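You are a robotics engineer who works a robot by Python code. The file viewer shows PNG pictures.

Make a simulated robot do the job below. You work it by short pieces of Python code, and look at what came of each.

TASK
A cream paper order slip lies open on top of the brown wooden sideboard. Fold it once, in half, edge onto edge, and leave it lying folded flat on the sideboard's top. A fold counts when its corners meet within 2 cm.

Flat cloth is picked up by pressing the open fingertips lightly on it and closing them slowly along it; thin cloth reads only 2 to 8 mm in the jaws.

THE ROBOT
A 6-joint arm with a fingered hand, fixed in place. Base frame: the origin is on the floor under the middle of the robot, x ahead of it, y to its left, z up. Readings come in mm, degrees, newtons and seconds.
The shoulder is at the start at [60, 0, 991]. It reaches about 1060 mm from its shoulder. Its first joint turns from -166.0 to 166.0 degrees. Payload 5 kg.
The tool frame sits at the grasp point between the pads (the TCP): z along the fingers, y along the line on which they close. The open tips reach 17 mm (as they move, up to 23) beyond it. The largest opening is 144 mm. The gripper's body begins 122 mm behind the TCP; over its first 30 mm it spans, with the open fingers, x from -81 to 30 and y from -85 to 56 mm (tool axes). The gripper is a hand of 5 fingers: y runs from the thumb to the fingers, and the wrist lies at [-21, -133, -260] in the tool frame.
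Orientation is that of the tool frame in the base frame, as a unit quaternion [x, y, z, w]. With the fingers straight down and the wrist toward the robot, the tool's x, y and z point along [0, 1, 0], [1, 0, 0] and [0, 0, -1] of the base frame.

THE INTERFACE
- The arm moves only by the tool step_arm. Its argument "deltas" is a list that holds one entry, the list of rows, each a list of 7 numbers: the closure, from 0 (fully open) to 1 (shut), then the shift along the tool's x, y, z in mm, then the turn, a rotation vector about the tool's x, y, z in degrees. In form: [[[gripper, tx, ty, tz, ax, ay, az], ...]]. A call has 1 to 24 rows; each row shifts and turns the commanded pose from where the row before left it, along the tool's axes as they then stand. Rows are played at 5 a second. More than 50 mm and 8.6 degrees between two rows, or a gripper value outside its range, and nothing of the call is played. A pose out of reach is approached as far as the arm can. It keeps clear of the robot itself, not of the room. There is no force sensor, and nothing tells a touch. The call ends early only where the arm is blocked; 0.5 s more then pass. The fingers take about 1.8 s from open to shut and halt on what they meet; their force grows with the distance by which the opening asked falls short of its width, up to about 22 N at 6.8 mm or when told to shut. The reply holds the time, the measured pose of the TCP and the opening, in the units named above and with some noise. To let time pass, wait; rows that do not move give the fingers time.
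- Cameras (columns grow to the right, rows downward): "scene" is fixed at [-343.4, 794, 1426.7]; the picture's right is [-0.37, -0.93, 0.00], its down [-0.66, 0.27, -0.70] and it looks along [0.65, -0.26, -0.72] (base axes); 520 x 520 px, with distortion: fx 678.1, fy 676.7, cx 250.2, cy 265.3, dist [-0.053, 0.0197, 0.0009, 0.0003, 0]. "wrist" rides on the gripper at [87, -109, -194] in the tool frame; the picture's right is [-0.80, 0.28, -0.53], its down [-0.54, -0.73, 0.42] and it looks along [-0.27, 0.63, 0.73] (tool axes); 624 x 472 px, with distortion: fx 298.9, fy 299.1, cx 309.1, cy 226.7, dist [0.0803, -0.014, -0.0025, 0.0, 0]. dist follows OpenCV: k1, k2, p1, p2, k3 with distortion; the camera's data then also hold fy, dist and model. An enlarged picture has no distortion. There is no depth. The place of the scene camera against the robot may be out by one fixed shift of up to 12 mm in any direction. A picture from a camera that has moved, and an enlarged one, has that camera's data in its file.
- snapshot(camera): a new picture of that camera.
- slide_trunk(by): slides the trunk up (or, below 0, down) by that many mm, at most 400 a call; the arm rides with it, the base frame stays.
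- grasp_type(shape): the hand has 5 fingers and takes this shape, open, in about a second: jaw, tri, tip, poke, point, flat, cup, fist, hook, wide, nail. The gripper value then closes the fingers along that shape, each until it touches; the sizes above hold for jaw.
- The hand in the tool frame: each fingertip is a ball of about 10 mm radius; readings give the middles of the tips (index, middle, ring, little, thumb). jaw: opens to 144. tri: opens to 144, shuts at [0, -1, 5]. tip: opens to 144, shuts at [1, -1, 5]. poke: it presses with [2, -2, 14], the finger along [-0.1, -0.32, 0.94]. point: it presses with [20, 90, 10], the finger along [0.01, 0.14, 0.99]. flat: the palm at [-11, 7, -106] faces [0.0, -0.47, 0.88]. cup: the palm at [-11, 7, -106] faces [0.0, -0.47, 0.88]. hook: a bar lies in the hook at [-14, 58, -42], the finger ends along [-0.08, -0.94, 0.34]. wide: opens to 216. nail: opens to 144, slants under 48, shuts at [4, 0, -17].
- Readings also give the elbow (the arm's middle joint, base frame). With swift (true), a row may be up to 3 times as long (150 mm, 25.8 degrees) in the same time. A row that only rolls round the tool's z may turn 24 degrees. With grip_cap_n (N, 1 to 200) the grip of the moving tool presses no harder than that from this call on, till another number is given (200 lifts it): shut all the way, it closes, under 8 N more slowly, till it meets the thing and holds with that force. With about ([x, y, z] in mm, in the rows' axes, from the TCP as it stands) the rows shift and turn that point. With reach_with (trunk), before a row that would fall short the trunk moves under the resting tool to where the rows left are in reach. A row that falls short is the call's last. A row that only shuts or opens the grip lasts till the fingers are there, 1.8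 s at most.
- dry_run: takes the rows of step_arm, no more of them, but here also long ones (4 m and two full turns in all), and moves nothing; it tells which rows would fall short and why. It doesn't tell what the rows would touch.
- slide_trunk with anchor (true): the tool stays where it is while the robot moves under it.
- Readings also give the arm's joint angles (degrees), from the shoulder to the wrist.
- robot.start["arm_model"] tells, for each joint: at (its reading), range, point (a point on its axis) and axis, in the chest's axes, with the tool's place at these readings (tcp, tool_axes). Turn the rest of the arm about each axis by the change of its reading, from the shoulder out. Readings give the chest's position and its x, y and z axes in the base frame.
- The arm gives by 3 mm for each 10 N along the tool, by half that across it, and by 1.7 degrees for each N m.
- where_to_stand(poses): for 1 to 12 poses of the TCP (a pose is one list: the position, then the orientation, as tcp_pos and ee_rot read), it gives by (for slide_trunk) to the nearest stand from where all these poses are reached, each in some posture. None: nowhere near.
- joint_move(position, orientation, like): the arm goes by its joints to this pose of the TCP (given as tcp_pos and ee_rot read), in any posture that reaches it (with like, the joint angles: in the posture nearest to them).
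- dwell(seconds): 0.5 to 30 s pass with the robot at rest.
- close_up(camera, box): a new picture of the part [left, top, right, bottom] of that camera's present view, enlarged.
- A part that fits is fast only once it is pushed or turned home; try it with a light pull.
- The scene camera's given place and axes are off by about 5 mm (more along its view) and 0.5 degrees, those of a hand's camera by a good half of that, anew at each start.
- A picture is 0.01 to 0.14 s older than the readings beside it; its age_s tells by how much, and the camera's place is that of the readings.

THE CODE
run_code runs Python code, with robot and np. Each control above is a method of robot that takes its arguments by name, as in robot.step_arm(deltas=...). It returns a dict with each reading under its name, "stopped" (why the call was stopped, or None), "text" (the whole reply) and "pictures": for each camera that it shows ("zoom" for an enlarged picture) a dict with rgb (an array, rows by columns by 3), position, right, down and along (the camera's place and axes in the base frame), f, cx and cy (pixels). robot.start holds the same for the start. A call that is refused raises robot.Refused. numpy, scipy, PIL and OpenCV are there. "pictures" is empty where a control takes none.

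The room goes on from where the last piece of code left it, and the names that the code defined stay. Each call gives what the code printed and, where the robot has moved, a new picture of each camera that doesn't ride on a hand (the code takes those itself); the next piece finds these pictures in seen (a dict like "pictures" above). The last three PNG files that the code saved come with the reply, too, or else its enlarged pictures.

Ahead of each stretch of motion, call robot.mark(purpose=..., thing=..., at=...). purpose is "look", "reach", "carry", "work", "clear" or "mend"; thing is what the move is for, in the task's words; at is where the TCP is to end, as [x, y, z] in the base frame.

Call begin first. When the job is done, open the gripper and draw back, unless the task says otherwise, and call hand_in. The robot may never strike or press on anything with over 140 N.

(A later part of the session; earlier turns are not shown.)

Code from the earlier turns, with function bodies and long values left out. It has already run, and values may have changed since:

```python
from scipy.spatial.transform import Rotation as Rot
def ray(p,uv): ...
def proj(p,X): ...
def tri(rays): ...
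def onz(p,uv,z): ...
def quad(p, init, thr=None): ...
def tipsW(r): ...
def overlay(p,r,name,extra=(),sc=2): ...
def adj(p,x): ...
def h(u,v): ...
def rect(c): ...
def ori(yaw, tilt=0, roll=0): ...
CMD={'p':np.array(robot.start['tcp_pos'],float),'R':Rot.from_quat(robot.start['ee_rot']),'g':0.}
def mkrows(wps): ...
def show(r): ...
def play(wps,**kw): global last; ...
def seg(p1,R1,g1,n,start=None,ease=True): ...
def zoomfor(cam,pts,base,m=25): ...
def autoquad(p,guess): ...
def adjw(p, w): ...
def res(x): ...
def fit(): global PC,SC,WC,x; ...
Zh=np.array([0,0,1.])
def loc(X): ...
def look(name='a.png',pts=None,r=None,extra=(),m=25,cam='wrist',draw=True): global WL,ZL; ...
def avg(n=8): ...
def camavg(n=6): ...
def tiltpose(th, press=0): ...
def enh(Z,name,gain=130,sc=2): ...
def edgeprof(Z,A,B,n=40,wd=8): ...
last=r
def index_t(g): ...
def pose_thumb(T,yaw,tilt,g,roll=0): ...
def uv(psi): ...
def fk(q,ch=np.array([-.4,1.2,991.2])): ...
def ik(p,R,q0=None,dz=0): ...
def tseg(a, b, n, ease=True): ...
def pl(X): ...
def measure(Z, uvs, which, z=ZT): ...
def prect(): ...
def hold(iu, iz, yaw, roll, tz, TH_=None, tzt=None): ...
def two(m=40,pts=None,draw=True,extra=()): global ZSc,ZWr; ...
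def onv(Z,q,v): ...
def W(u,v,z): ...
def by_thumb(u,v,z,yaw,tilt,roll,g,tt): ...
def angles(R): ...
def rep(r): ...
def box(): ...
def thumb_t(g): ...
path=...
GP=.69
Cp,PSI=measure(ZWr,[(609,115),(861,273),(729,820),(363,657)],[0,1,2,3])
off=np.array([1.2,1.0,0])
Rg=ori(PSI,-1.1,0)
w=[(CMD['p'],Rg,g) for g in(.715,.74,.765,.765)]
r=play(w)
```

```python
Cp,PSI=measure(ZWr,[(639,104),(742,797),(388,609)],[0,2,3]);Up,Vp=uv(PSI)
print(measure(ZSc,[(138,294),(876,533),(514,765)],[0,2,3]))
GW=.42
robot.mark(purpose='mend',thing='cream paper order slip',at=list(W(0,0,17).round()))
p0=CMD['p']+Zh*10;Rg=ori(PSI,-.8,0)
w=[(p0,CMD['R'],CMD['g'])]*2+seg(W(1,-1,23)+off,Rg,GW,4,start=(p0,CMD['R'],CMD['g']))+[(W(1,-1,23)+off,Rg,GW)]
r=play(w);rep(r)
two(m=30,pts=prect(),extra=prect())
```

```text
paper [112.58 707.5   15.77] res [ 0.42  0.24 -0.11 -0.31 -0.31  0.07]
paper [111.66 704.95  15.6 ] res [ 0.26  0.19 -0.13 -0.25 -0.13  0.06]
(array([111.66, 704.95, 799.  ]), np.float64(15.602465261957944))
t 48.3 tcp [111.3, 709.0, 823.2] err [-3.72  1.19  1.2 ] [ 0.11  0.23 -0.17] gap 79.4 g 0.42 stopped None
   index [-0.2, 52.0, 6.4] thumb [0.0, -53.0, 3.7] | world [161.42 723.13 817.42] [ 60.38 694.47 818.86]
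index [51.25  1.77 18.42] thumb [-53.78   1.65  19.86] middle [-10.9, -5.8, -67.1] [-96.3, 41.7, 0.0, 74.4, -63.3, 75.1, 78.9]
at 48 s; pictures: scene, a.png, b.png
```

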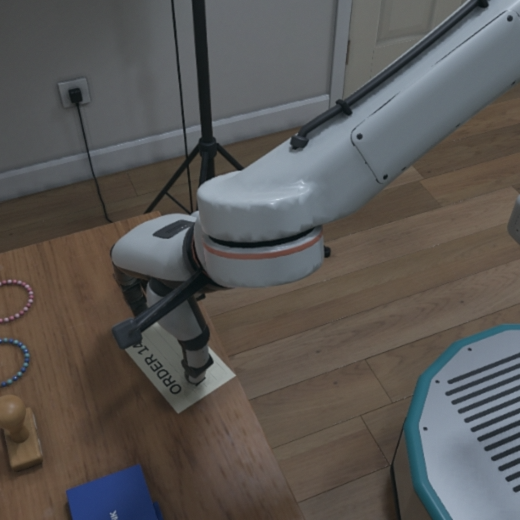

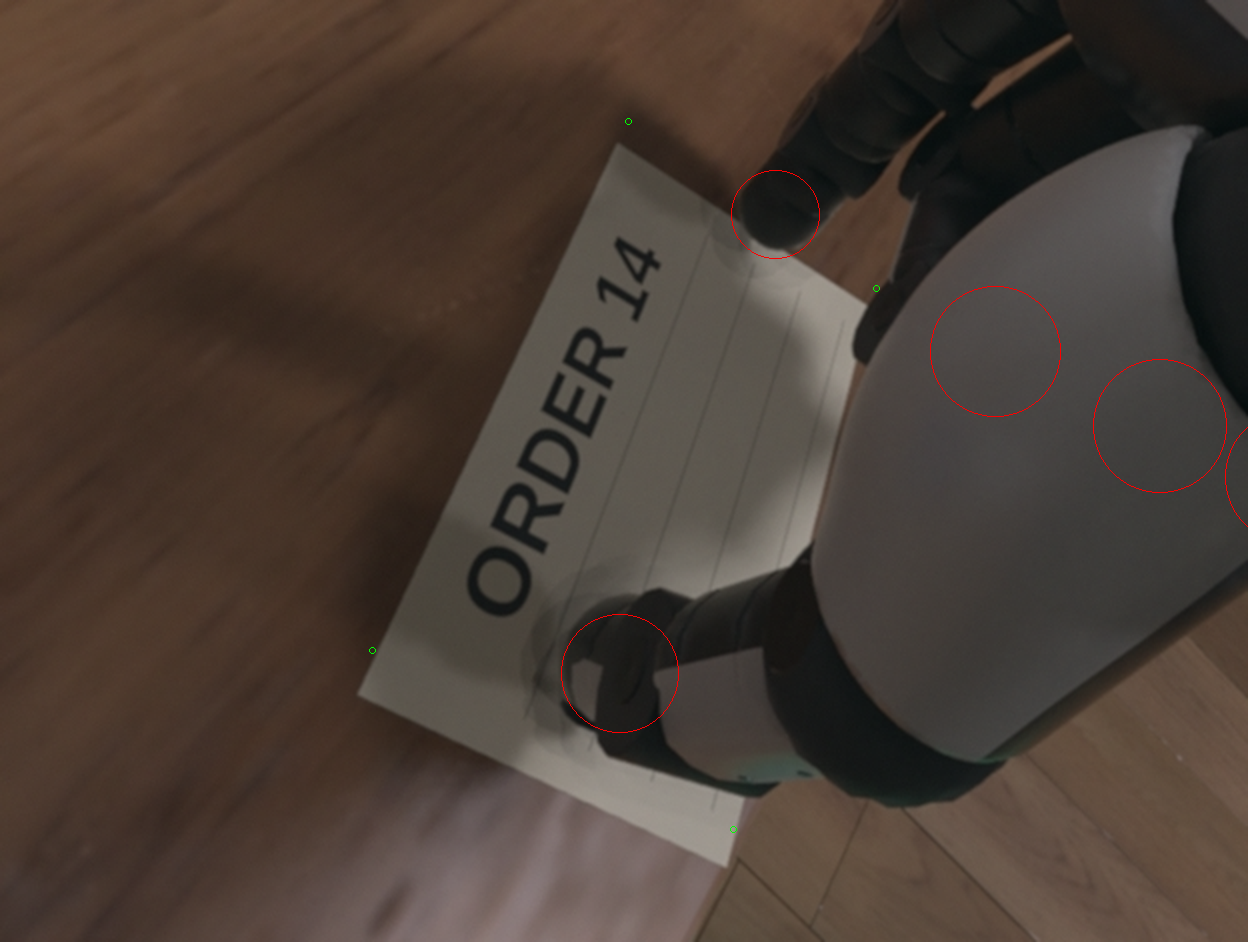

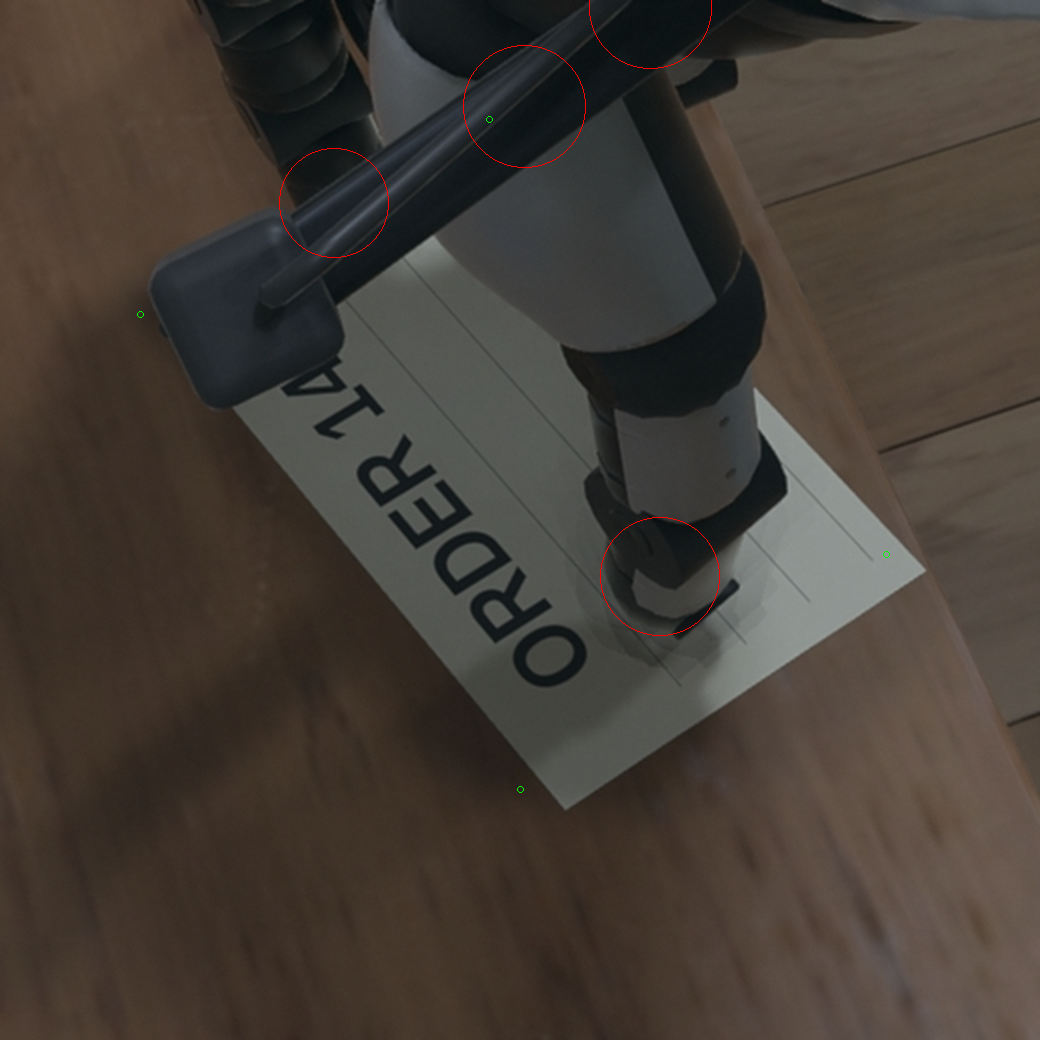

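```python
Cp,PSI=measure(ZWr,[(617,142),(727,868),(358,694)],[0,2,3]);Up,Vp=uv(PSI)
def resync():
    CMD['p']=np.array(last['tcp_pos'],float);CMD['R']=Rot.from_quat(last['ee_rot'])
resync();rep(last);print(angles(CMD['R']))
robot.mark(purpose='reach',thing='cream paper order slip',at=list(W(0,0,17).round()))
Rg=ori(PSI,-1.3,0)
w=[(W(0,-.5,z),Rg,GW) for z in(21,17,14,13,13)]
r=play(w);rep(r)
robot.mark(purpose='work',thing='cream paper order slip',at=list(W(0,0,17).round()))
w=[(CMD['p'],Rg,g) for g in(.445,.47,.495,.495)]
r=play(w);rep(r)
two(m=30,pts=prect(),extra=prect())
```

```text
paper [106.31 705.43  16.38] res [ 0.09  0.01  0.06 -0.1  -0.15  0.09]
index [57.87  1.44 18.42] thumb [-47.15   2.44  19.86] middle [-10.9, -5.8, -67.1] [-96.3, 41.7, 0.0, 74.4, -63.3, 75.1, 78.9]
[15.94 -0.69  0.23]
t 49.8 tcp [108.2, 705.9, 816.0] err [1.75 0.95 4.  ] [ 0.89  0.02 -0.13] gap 83.2 g 0.42 stopped None
   index [-0.2, 52.0, 6.4] thumb [-1.8, -53.1, 4.0] | world [158.15 720.5  809.97] [ 57.83 689.09 811.62]
index [53.99 -0.16 10.97] thumb [-51.12  -2.    12.62] middle [-10.9, -5.8, -67.1] [-96.6, 41.7, 0.0, 75.3, -62.9, 74.1, 79.5]
t 51.7 tcp [109.4, 705.4, 816.4] err [2.95 0.45 4.4 ] [ 0.86  0.18 -0.04] gap 71.9 g 0.495 stopped None
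   index [0.0, 47.7, 5.8] thumb [0.2, -46.1, 4.5] | world [155.19 718.91 810.96] [ 65.15 692.58 811.55]
index [50.7  -0.85 11.96] thumb [-43.11  -0.72  12.55] middle [-10.9, -5.8, -67.1] [-96.6, 41.7, 0.0, 75.3, -63.1, 74.1, 79.6]
at 52 s; pictures: scene, a.png, b.png
```

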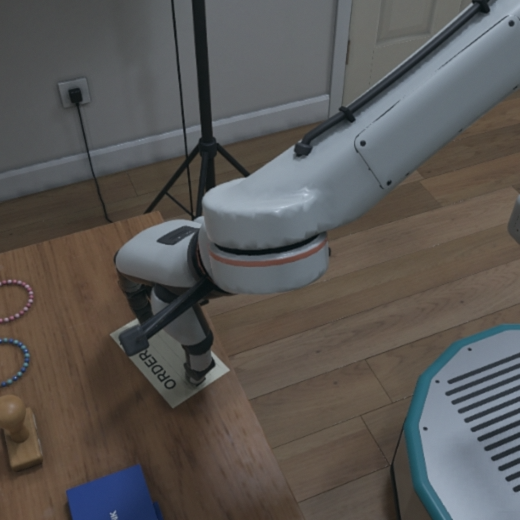

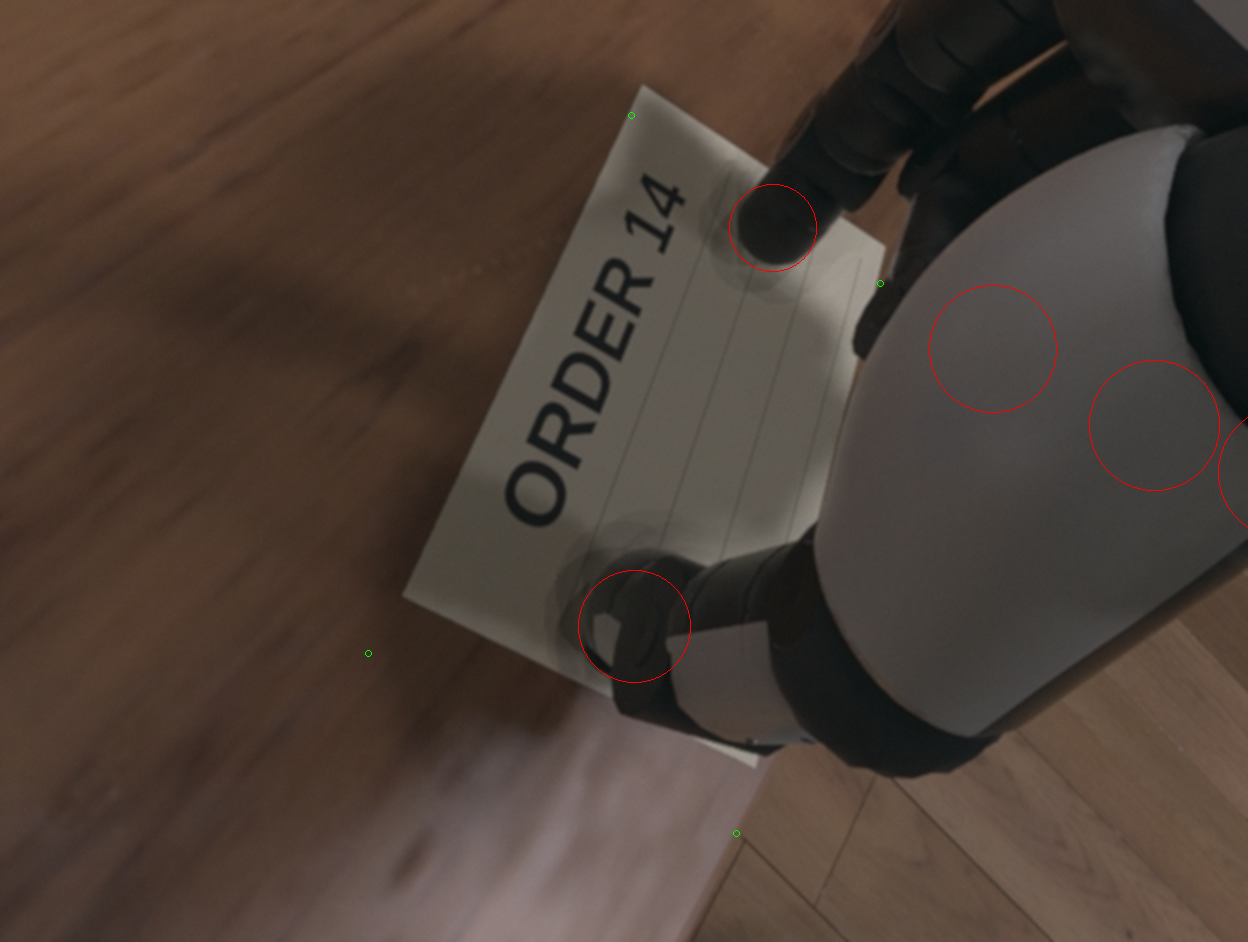

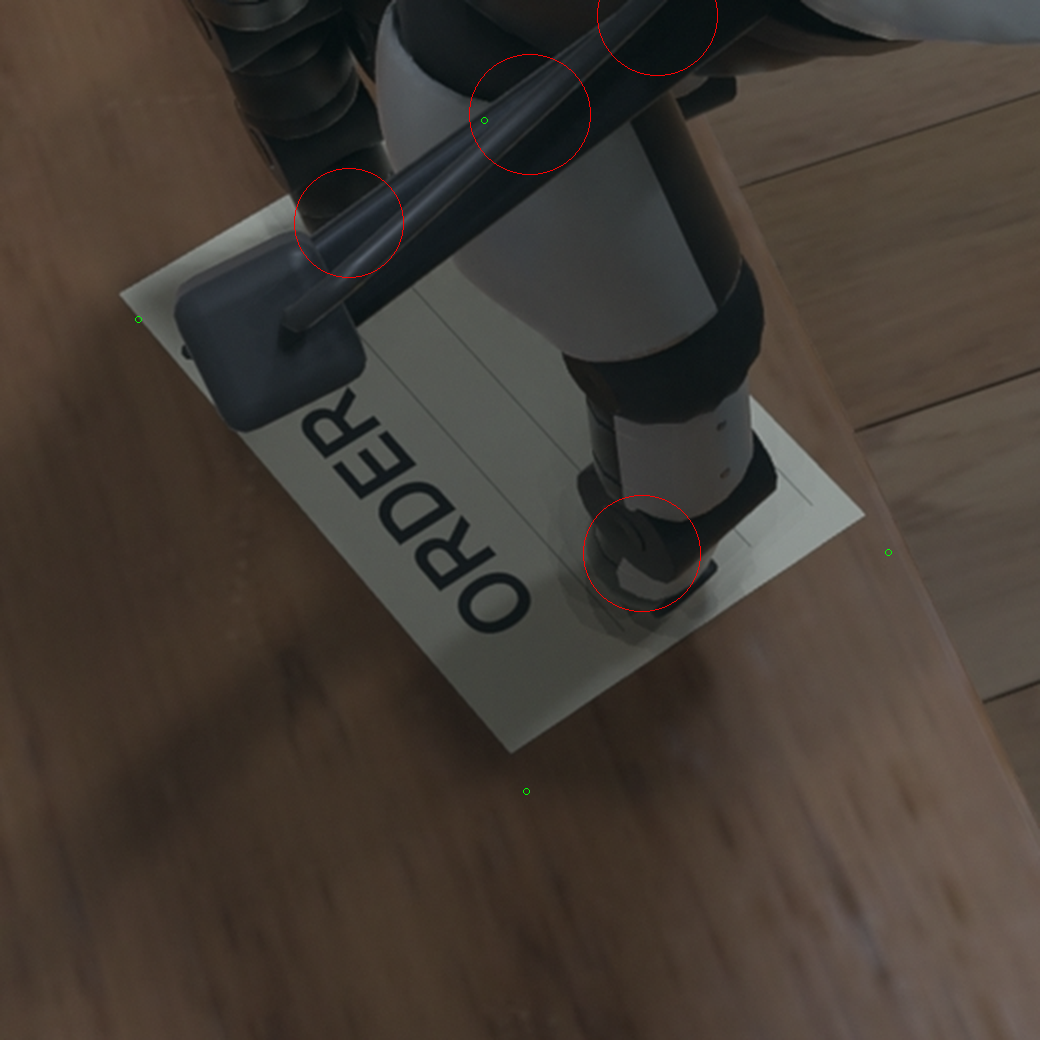

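```python
Cp,PSI2=measure(ZWr,[(642,84),(886,246),(756,768),(402,595)],[0,1,2,3]);PSI=PSI2;Up,Vp=uv(PSI)
rep(last)
Rg=CMD['R']*Rot.from_euler('x',1.4,degrees=True)
r=play([(CMD['p']-Zh*.3,Rg,.495)]*2);rep(r)
```

```text
paper [116.62 708.74  17.24] res [ 0.27  0.22 -0.08 -0.01 -0.08 -0.27 -0.11  0.06]
index [39.86 -1.72 11.96] thumb [-53.94  -0.18  12.55] middle [-10.9, -5.8, -67.1] [-96.6, 41.7, 0.0, 75.3, -63.1, 74.1, 79.6]
t 52.6 tcp [110.0, 706.3, 817.7] err [3.55 1.35 6.  ] [-0.38  0.21 -0.13] gap 75.4 g 0.495 stopped None
   index [0.0, 47.7, 5.8] thumb [-0.9, -51.7, 4.4] | world [155.75 719.88 812.13] [ 60.7  690.76 813.05]
index [40.68 -0.96 13.13] thumb [-58.73  -0.6   14.05] middle [-10.9, -5.8, -67.1] [-96.4, 41.7, 0.0, 75.2, -62.6, 73.9, 79.2]
at 53 s; pictures: scene
```

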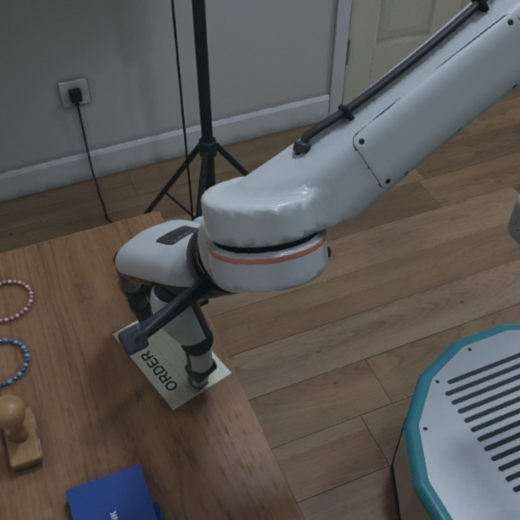

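```python
w=[(CMD['p'],Rg,g) for g in(.52,.545,.57,.57)]
r=play(w);rep(r)
two(m=30,pts=prect(),extra=prect())
```

```text
t 54.9 tcp [107.6, 704.8, 817.3] err [ 1.15 -0.15  5.6 ] [ 0.04  0.18 -0.2 ] gap 41.3 g 0.57 stopped None
   index [0.9, 24.8, 4.2] thumb [0.9, -27.7, 2.8] | world [131.1  712.75 813.04] [ 80.79 697.76 814.57]
index [15.02 -0.46 14.04] thumb [-37.47   0.13  15.57] middle [-11.3, -4.9, -78.8] [-96.4, 41.7, 0.0, 75.2, -62.2, 73.8, 79.1]
at 55 s; pictures: scene, a.png, b.png
```

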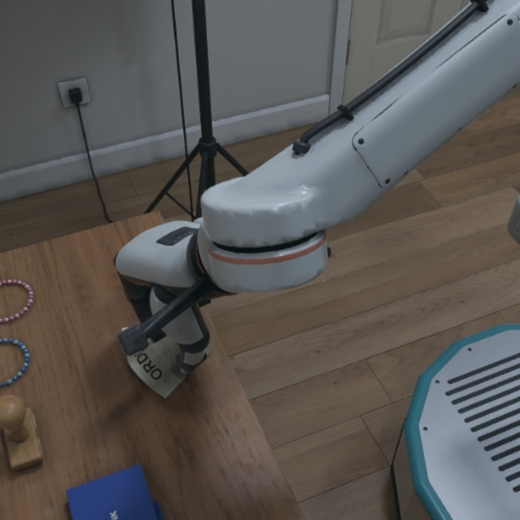

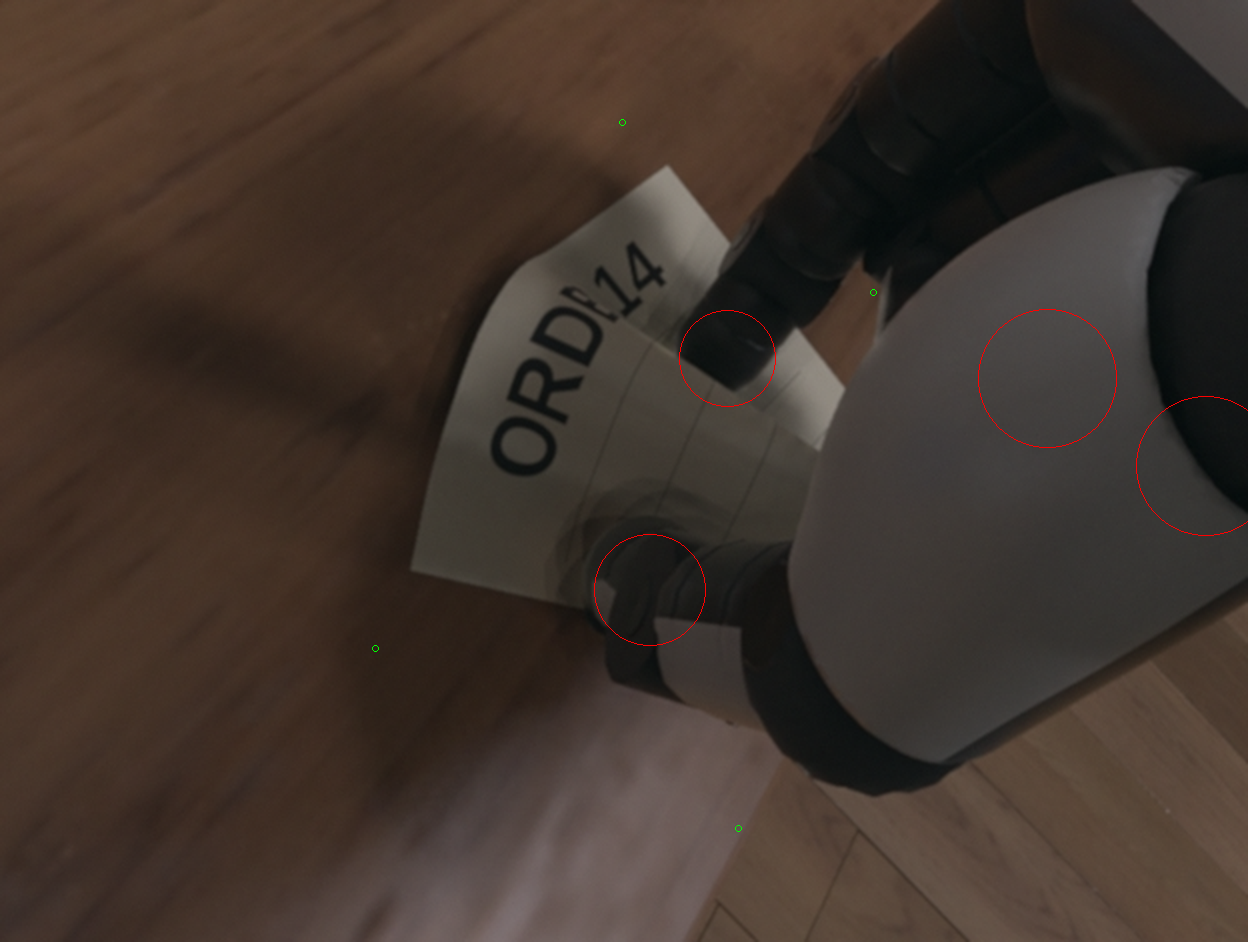

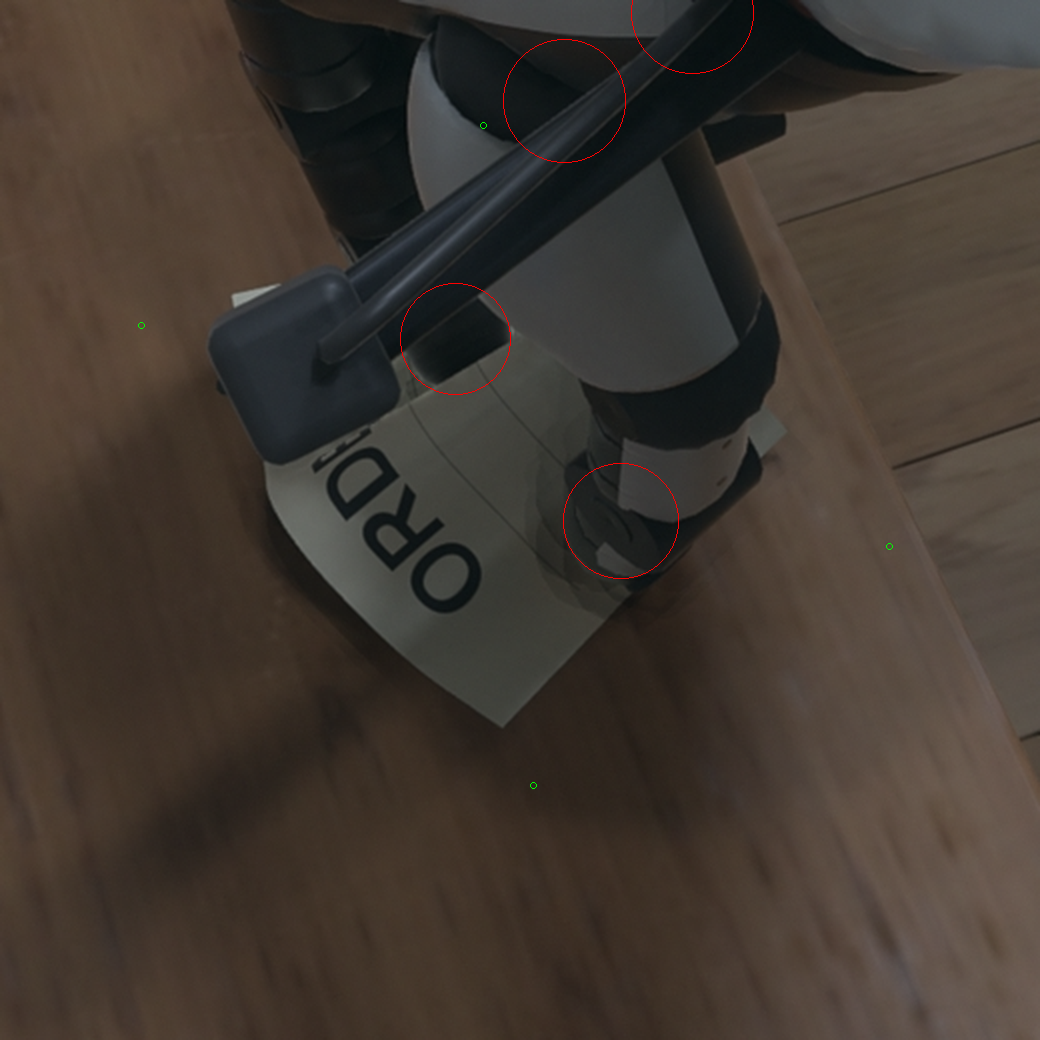

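```python
T=tipsW(last)
A0=onz(ZWr,h(668,165),800.2);A3=onz(ZWr,h(411,571),800.2);A2=onz(ZSc,h(787,431),800.2);A3s=onz(ZSc,h(503,728),800.2)
E0=onz(ZWr,h(845,390),800.2);E3=onz(ZWr,h(585,609),800.2)
for nm,X in[('A0',A0),('E0',E0),('A3',A3),('A3s',A3s),('E3',E3),('A2',A2),('index',T[0]),('thumb',T[4])]:print(nm,pl(X))
for nm,c,e,tp in[('index',A0,E0,T[0]),('thumb',A3,E3,T[4])]:
    d=(e-c)[:2];d/=np.linalg.norm(d);q=(tp-c)[:2];print(nm,'along edge',q@d,'from edge',abs(q[0]*d[1]-q[1]*d[0]),'edge angle',np.degrees(np.arctan2(d@Up[:2],-d@Vp[:2])))
look('a.png',pts=[A0,A3,A2,E0,T[0]+Zh*20],m=12,draw=False);enh(ZL,'a.png',130);Za=ZL
look('b.png',pts=[A0,A3,A2,E0,T[0]+Zh*20],m=12,cam='scene',draw=False);enh(ZL,'b.png',130)
```

```text
A0 [60.94 23.84  1.2 ]
E0 [ 33.86 -37.47   1.2 ]
A3 [-49.43  38.15   1.2 ]
A3s [-50.53  35.55   1.2 ]
E3 [-40.83   5.06   1.2 ]
A2 [-31.53 -39.52   1.2 ]
index [15.02 -0.46 14.04]
thumb [-37.47   0.13  15.57]
index along edge 40.784225970282066 from edge 32.1856334659663 edge angle -23.830055926396895
thumb along edge 39.80077539050628 from edge 2.0085826310197064 edge angle 14.575657550969405
at 55 s; pictures: a.png, b.png
```

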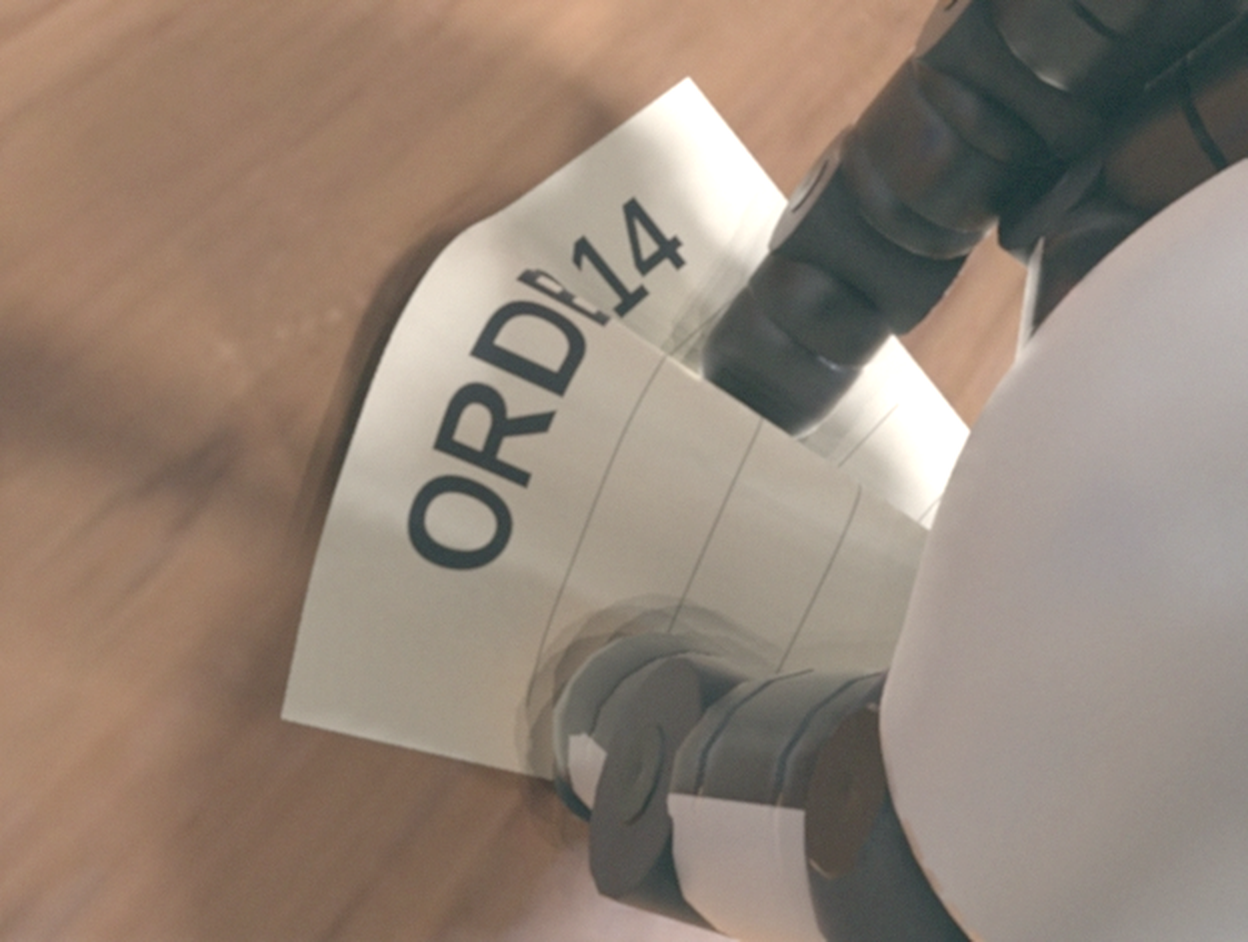

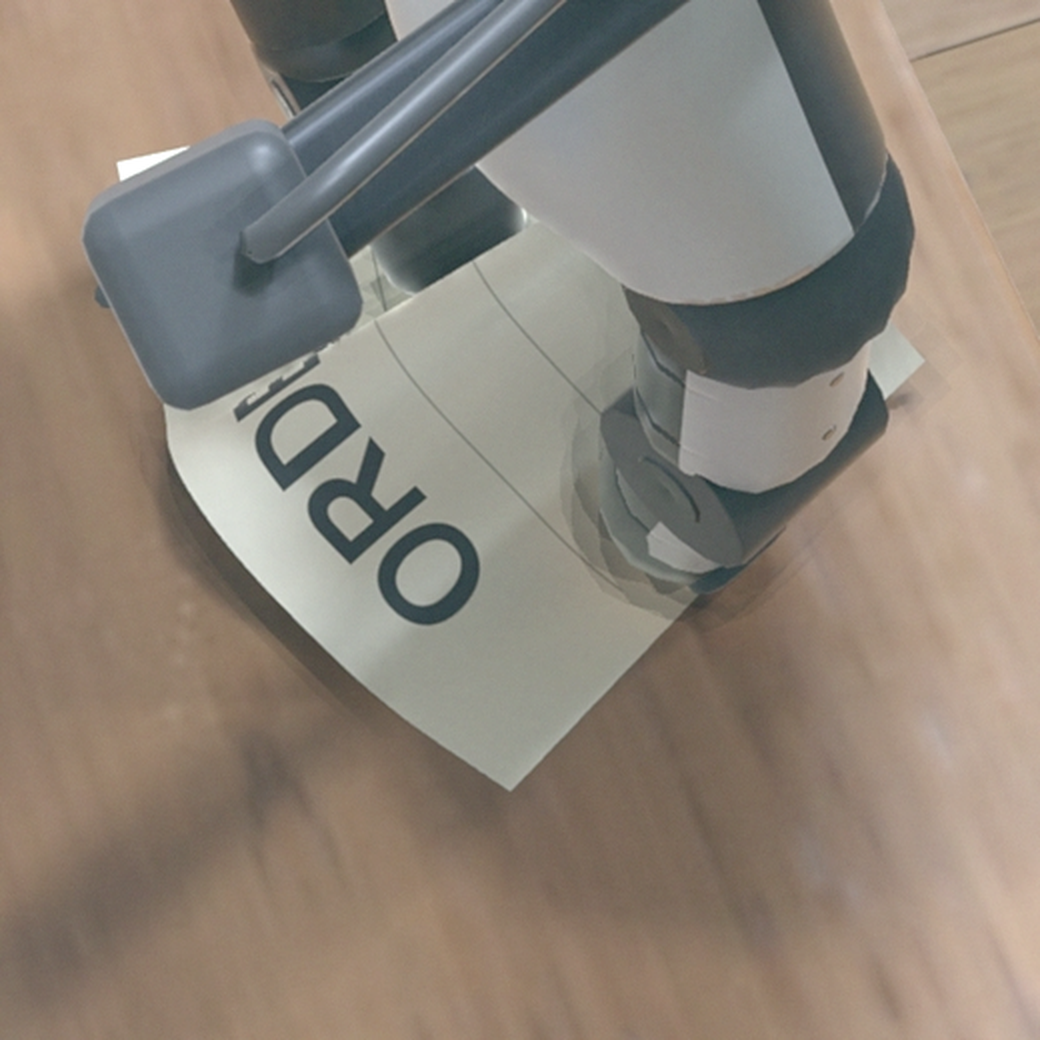

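```python
robot.mark(purpose='mend',thing='cream paper order slip',at=list((CMD['p']+Zh*16).round()))
p=CMD['p']
w=[(p+Zh*3,Rg,.54),(p+Zh*5,Rg,.49),(p+Zh*7,Rg,.44),(p+Zh*12,Rg,.42),(p+Zh*16,Rg,.42),(p+Zh*16,Rg,.42)]
r=play(w);rep(r)
two(m=30,pts=prect(),extra=prect())
```

```text
t 56.4 tcp [108.3, 704.1, 826.7] err [ 1.85 -0.85 -1.  ] [ 0.08 -0.14  0.03] gap 81.4 g 0.42 stopped None
   index [0.1, 52.1, 6.1] thumb [-0.1, -52.4, 5.2] | world [158.25 718.84 820.43] [ 58.04 689.24 821.67]
index [42.76 -2.69 21.43] thumb [-61.73  -1.27  22.67] middle [-12.6, -5.9, -67.4] [-96.4, 40.8, 0.0, 75.0, -62.2, 75.1, 77.7]
at 56 s; pictures: scene, a.png, b.png
```

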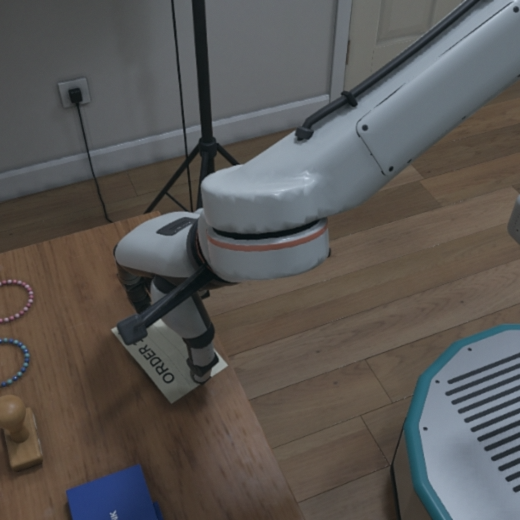

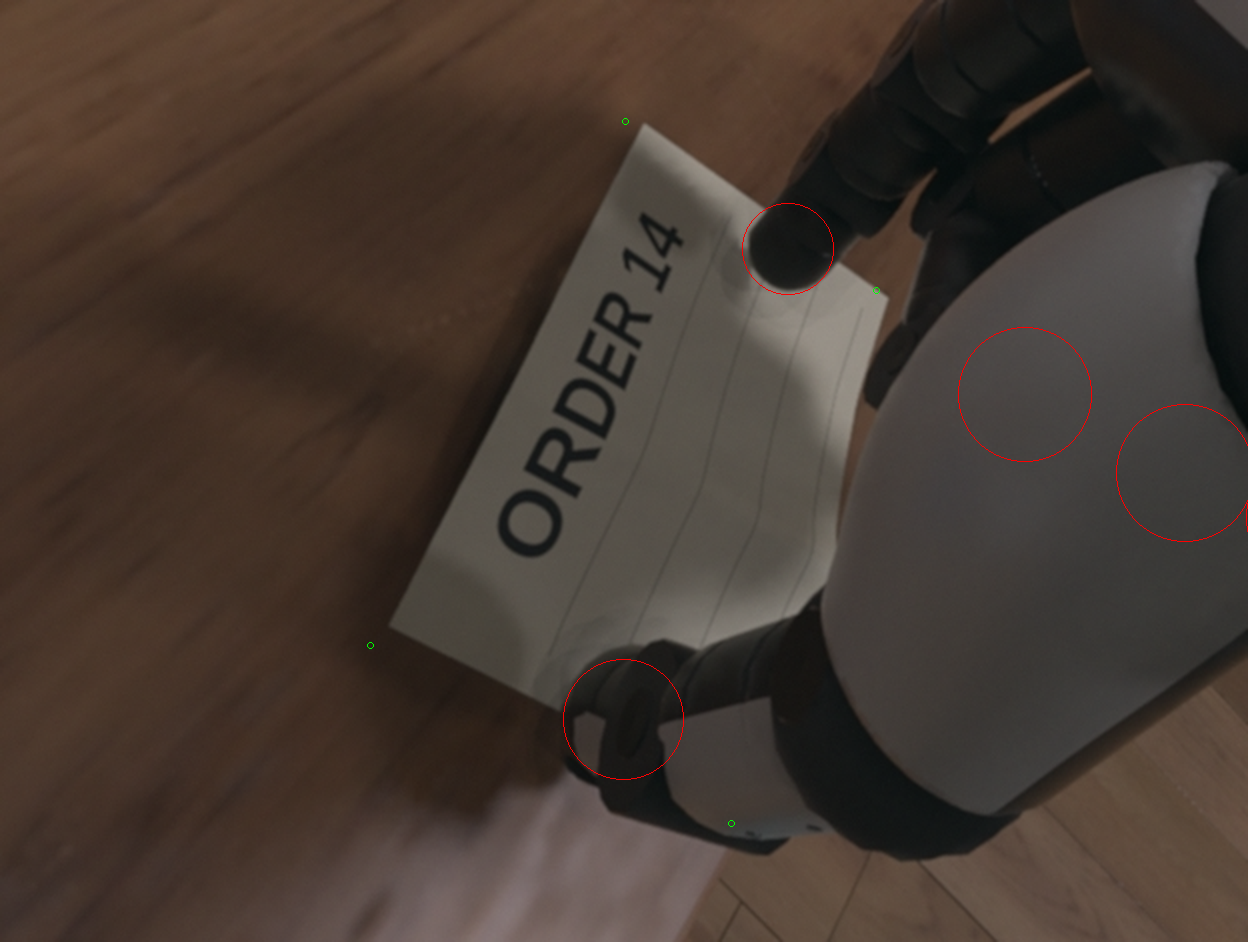

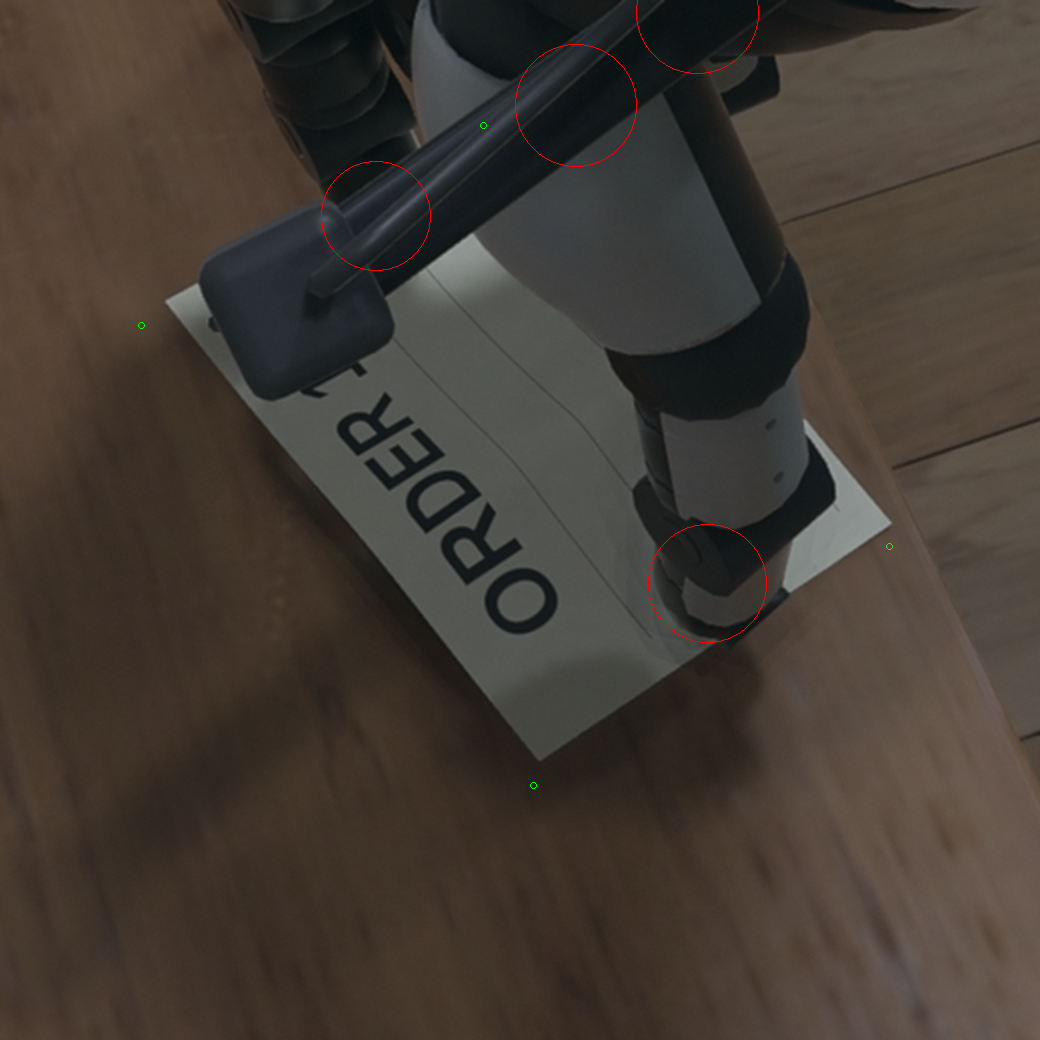

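```python
ZT=800.1
print([pl(onz(ZWr,h(*q),ZT)) for q in[(644,123),(889,297),(388,626)]],[pl(onz(ZSc,h(*q),ZT)) for q in[(165,301),(891,523),(540,761)]])
Cp,PSI=measure(ZWr,[(644,123),(889,297),(388,626)],[0,1,3],z=ZT);Up,Vp=uv(PSI)
def prof(Z,pts,v):
    print('v',v,[tuple(onv(Z,q,v)[[0,2]].round(1)) for q in pts])
def prof(Z,pts,v): print('v',v,np.array([onv(Z,q,v)[[0,2]] for q in pts]).round(1).tolist())
prof(ZWr,[(644,123),(580,251),(520,373),(455,500),(388,626)],38.1)
prof(ZWr,[(729,215),(680,350),(643,456),(590,565),(548,655)],9.5)
prof(ZWr,[(752,310),(720,420),(700,490),(660,580),(636,635)],-4)
prof(ZWr,[(815,290),(780,400),(757,522),(720,600),(703,641)],-17.6)
prof(ZWr,[(862,308),(835,420),(811,553),(785,612)],-31.2)
prof(ZWr,[(889,297),(860,400),(835,540)],-38.1)
look('a.png',pts=prect(),m=8,draw=False);enh(ZL,'a.png',140);Za=ZL
```

```text
[array([66.93, 33.76,  1.1 ]), array([ 64.44, -42.41,   1.1 ]), array([-59.28,  36.71,   1.1 ])] [array([66.31, 31.62,  1.1 ]), array([-59.36, -41.64,   1.1 ]), array([-59.88,  34.38,   1.1 ])]
paper [119.85 706.85  15.68] res [ 0.15 -0.13  0.55 -0.   -0.71  0.13]
v 38.1 [[64.0, -0.8], [22.6, 1.0], [-10.6, 3.2], [-39.1, 3.2], [-63.3, 1.5]]
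v 9.5 [[55.9, -0.8], [13.5, 4.1], [-14.4, 8.1], [-37.3, 4.0], [-54.7, 1.8]]
v -4 [[35.1, 1.0], [3.0, 6.2], [-14.8, 9.3], [-33.8, 6.3], [-44.8, 4.8]]
v -17.6 [[50.7, 0.7], [18.0, 2.1], [-14.8, 10.5], [-31.0, 5.9], [-39.3, 4.6]]
v -31.2 [[54.5, 0.7], [20.3, 4.2], [-14.7, 11.0], [-27.0, 7.7]]
v -38.1 [[63.2, -0.3], [31.4, 0.4], [-7.0, 7.0]]
at 56 s; pictures: a.png
```

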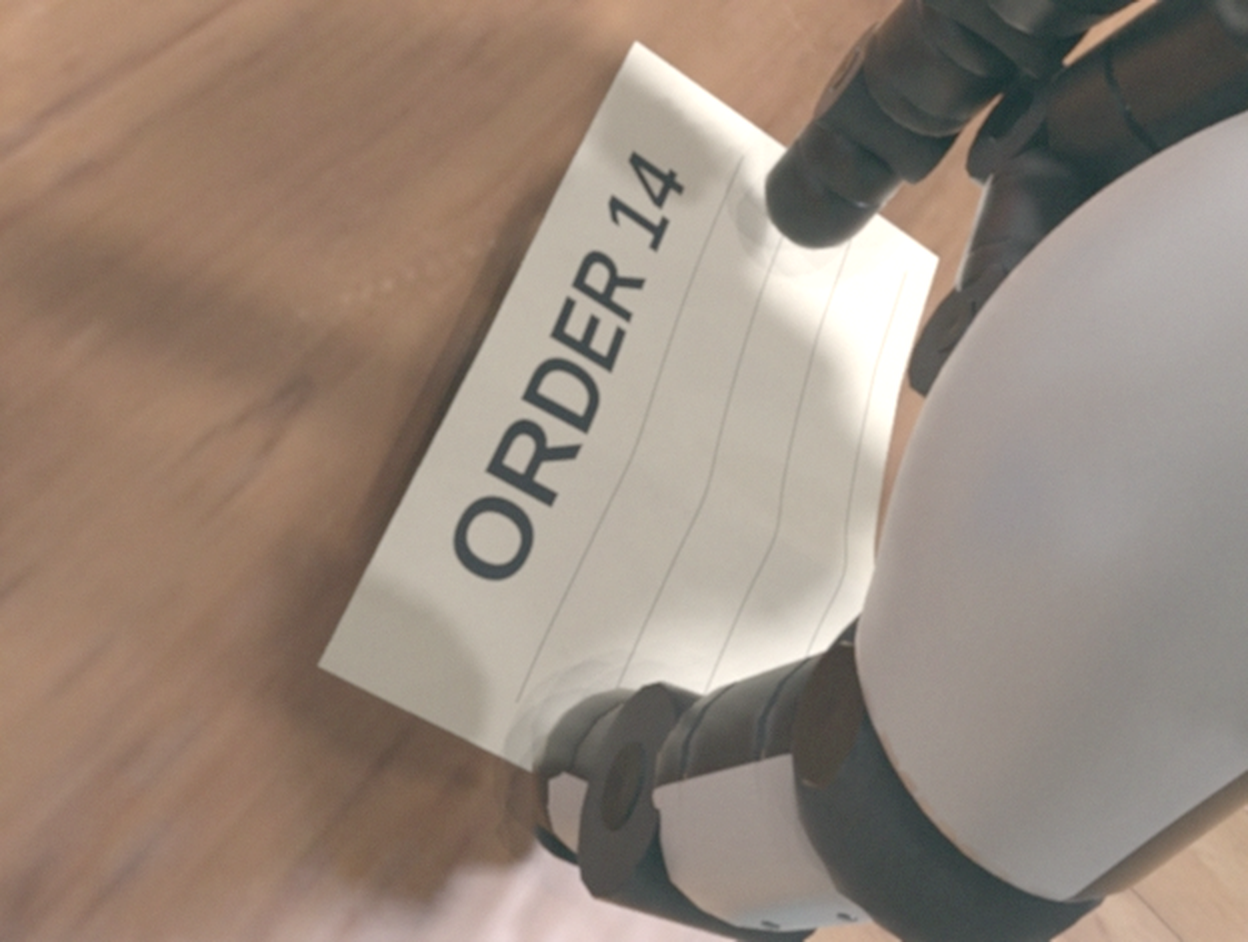

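```python
resync();print(angles(CMD['R']));rep(last)
GN=.655
Rg=ori(PSI,-.4,0)
robot.mark(purpose='reach',thing='cream paper order slip',at=list(W(3,3,18).round()))
w=seg(W(3.3,3,29),Rg,GN,4)+[(W(3.3,3,z),Rg,GN) for z in(29,24,19,15.5,13.5,13.5)]
r=play(w);rep(r)
two(m=25,pts=prect(),extra=prect())
```

```text
[16.35  0.18 -0.14]
index [40.21  1.17 21.43] thumb [-64.28  -0.25  22.67] middle [-12.6, -5.9, -67.4] [-96.4, 40.8, 0.0, 75.0, -62.2, 75.1, 77.7]
t 58.5 tcp [123.4, 709.6, 817.0] err [ 1.18 -1.03  4.5 ] [-0.01  0.03 -0.33] gap 51.0 g 0.655 stopped None
   index [0.1, 33.3, 5.4] thumb [-0.4, -35.3, 4.6] | world [155.42 718.89 811.84] [ 89.61 699.49 812.15]
index [37.5   1.98 12.84] thumb [-31.1    1.09  13.15] middle [-12.1, -5.1, -67.1] [-95.3, 42.6, 0.0, 73.7, -62.8, 74.2, 78.2]
at 59 s; pictures: scene, a.png, b.png
```

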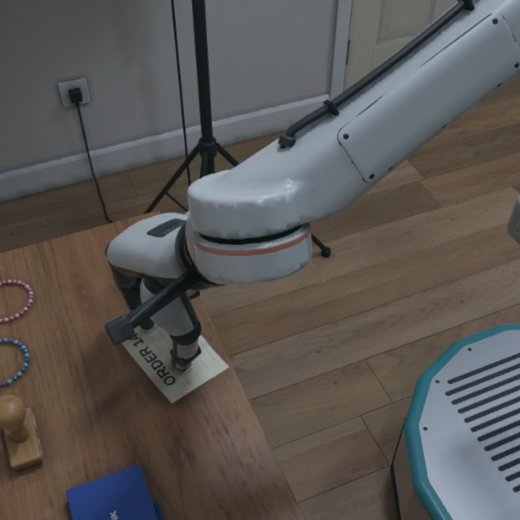

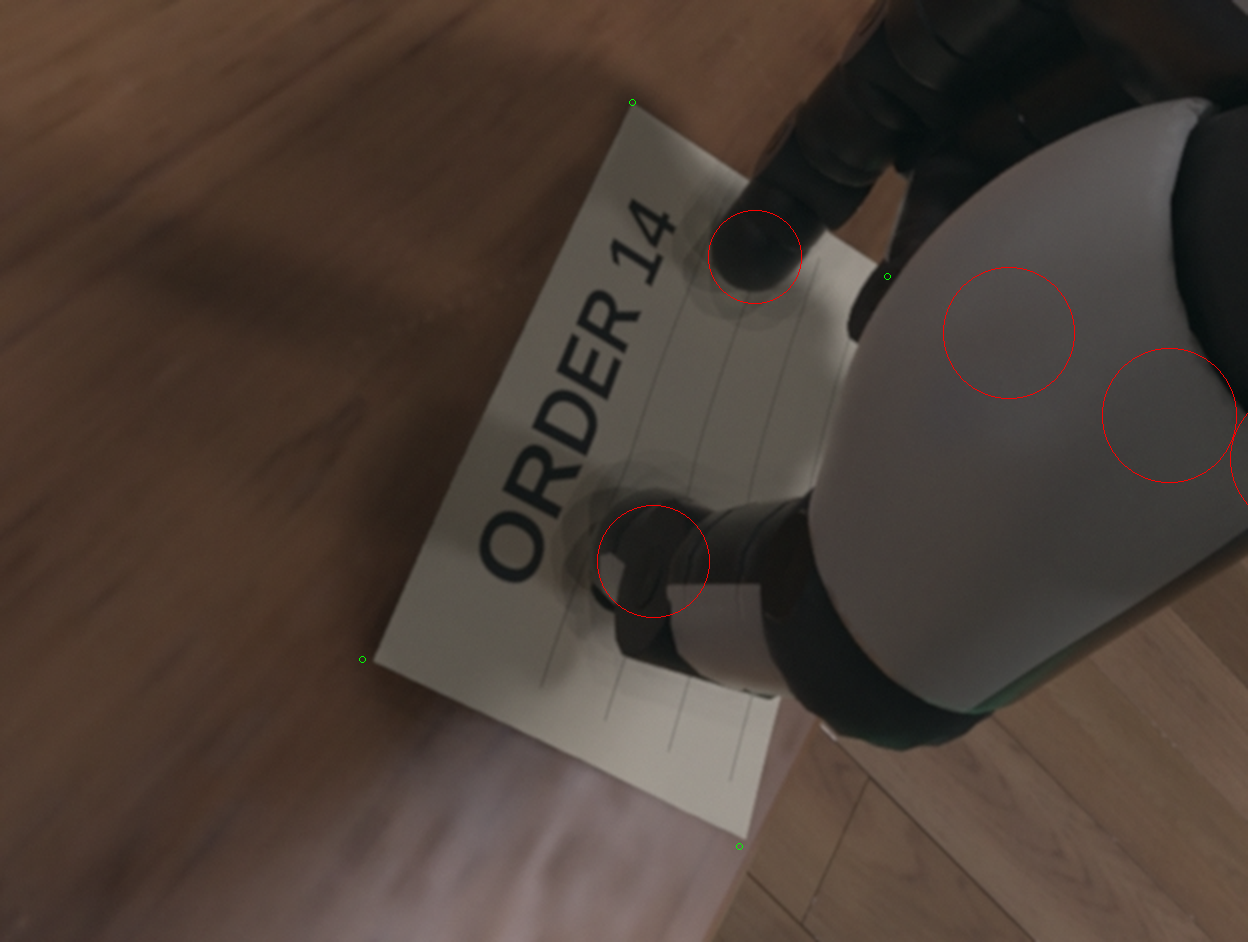

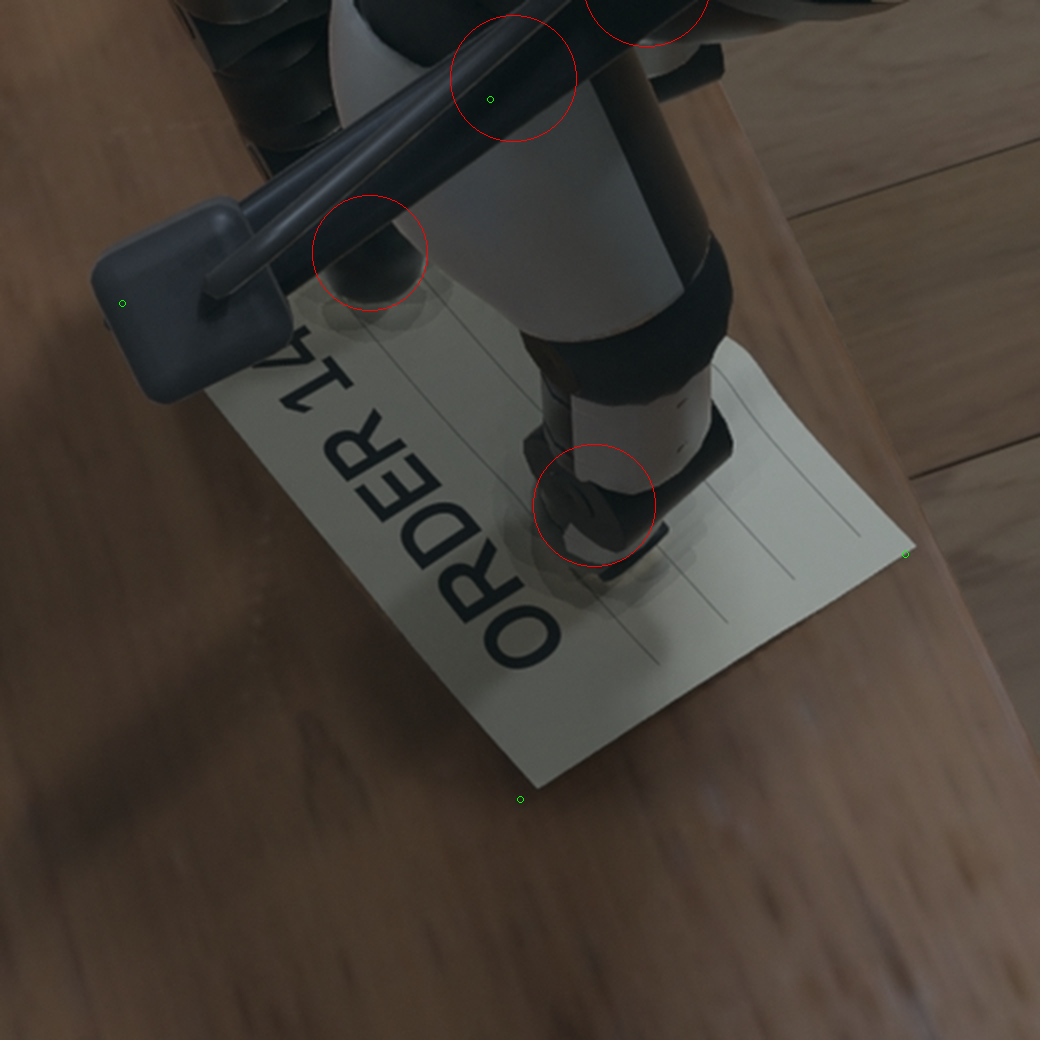

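```python
robot.mark(purpose='work',thing='cream paper order slip',at=list(W(3,3,18).round()))
w=[(CMD['p'],Rg,g) for g in(.685,.685,.685)]
r=play(w);rep(r)
two(m=25,pts=prect(),extra=prect())
```

```text
t 59.8 tcp [123.6, 711.3, 817.6] err [1.38 0.67 5.1 ] [ 0.15  0.05 -0.26] gap 46.5 g 0.685 stopped None
   index [0.1, 36.3, 5.9] thumb [0.3, -36.6, 5.1] | world [158.5  721.38 811.86] [ 88.35 701.55 812.34]
index [41.14  3.54 12.86] thumb [-31.77   3.41  13.34] middle [-12.1, -5.1, -67.1] [-95.2, 42.7, 0.0, 73.4, -62.6, 74.3, 78.0]
at 60 s; pictures: scene, a.png, b.png
```

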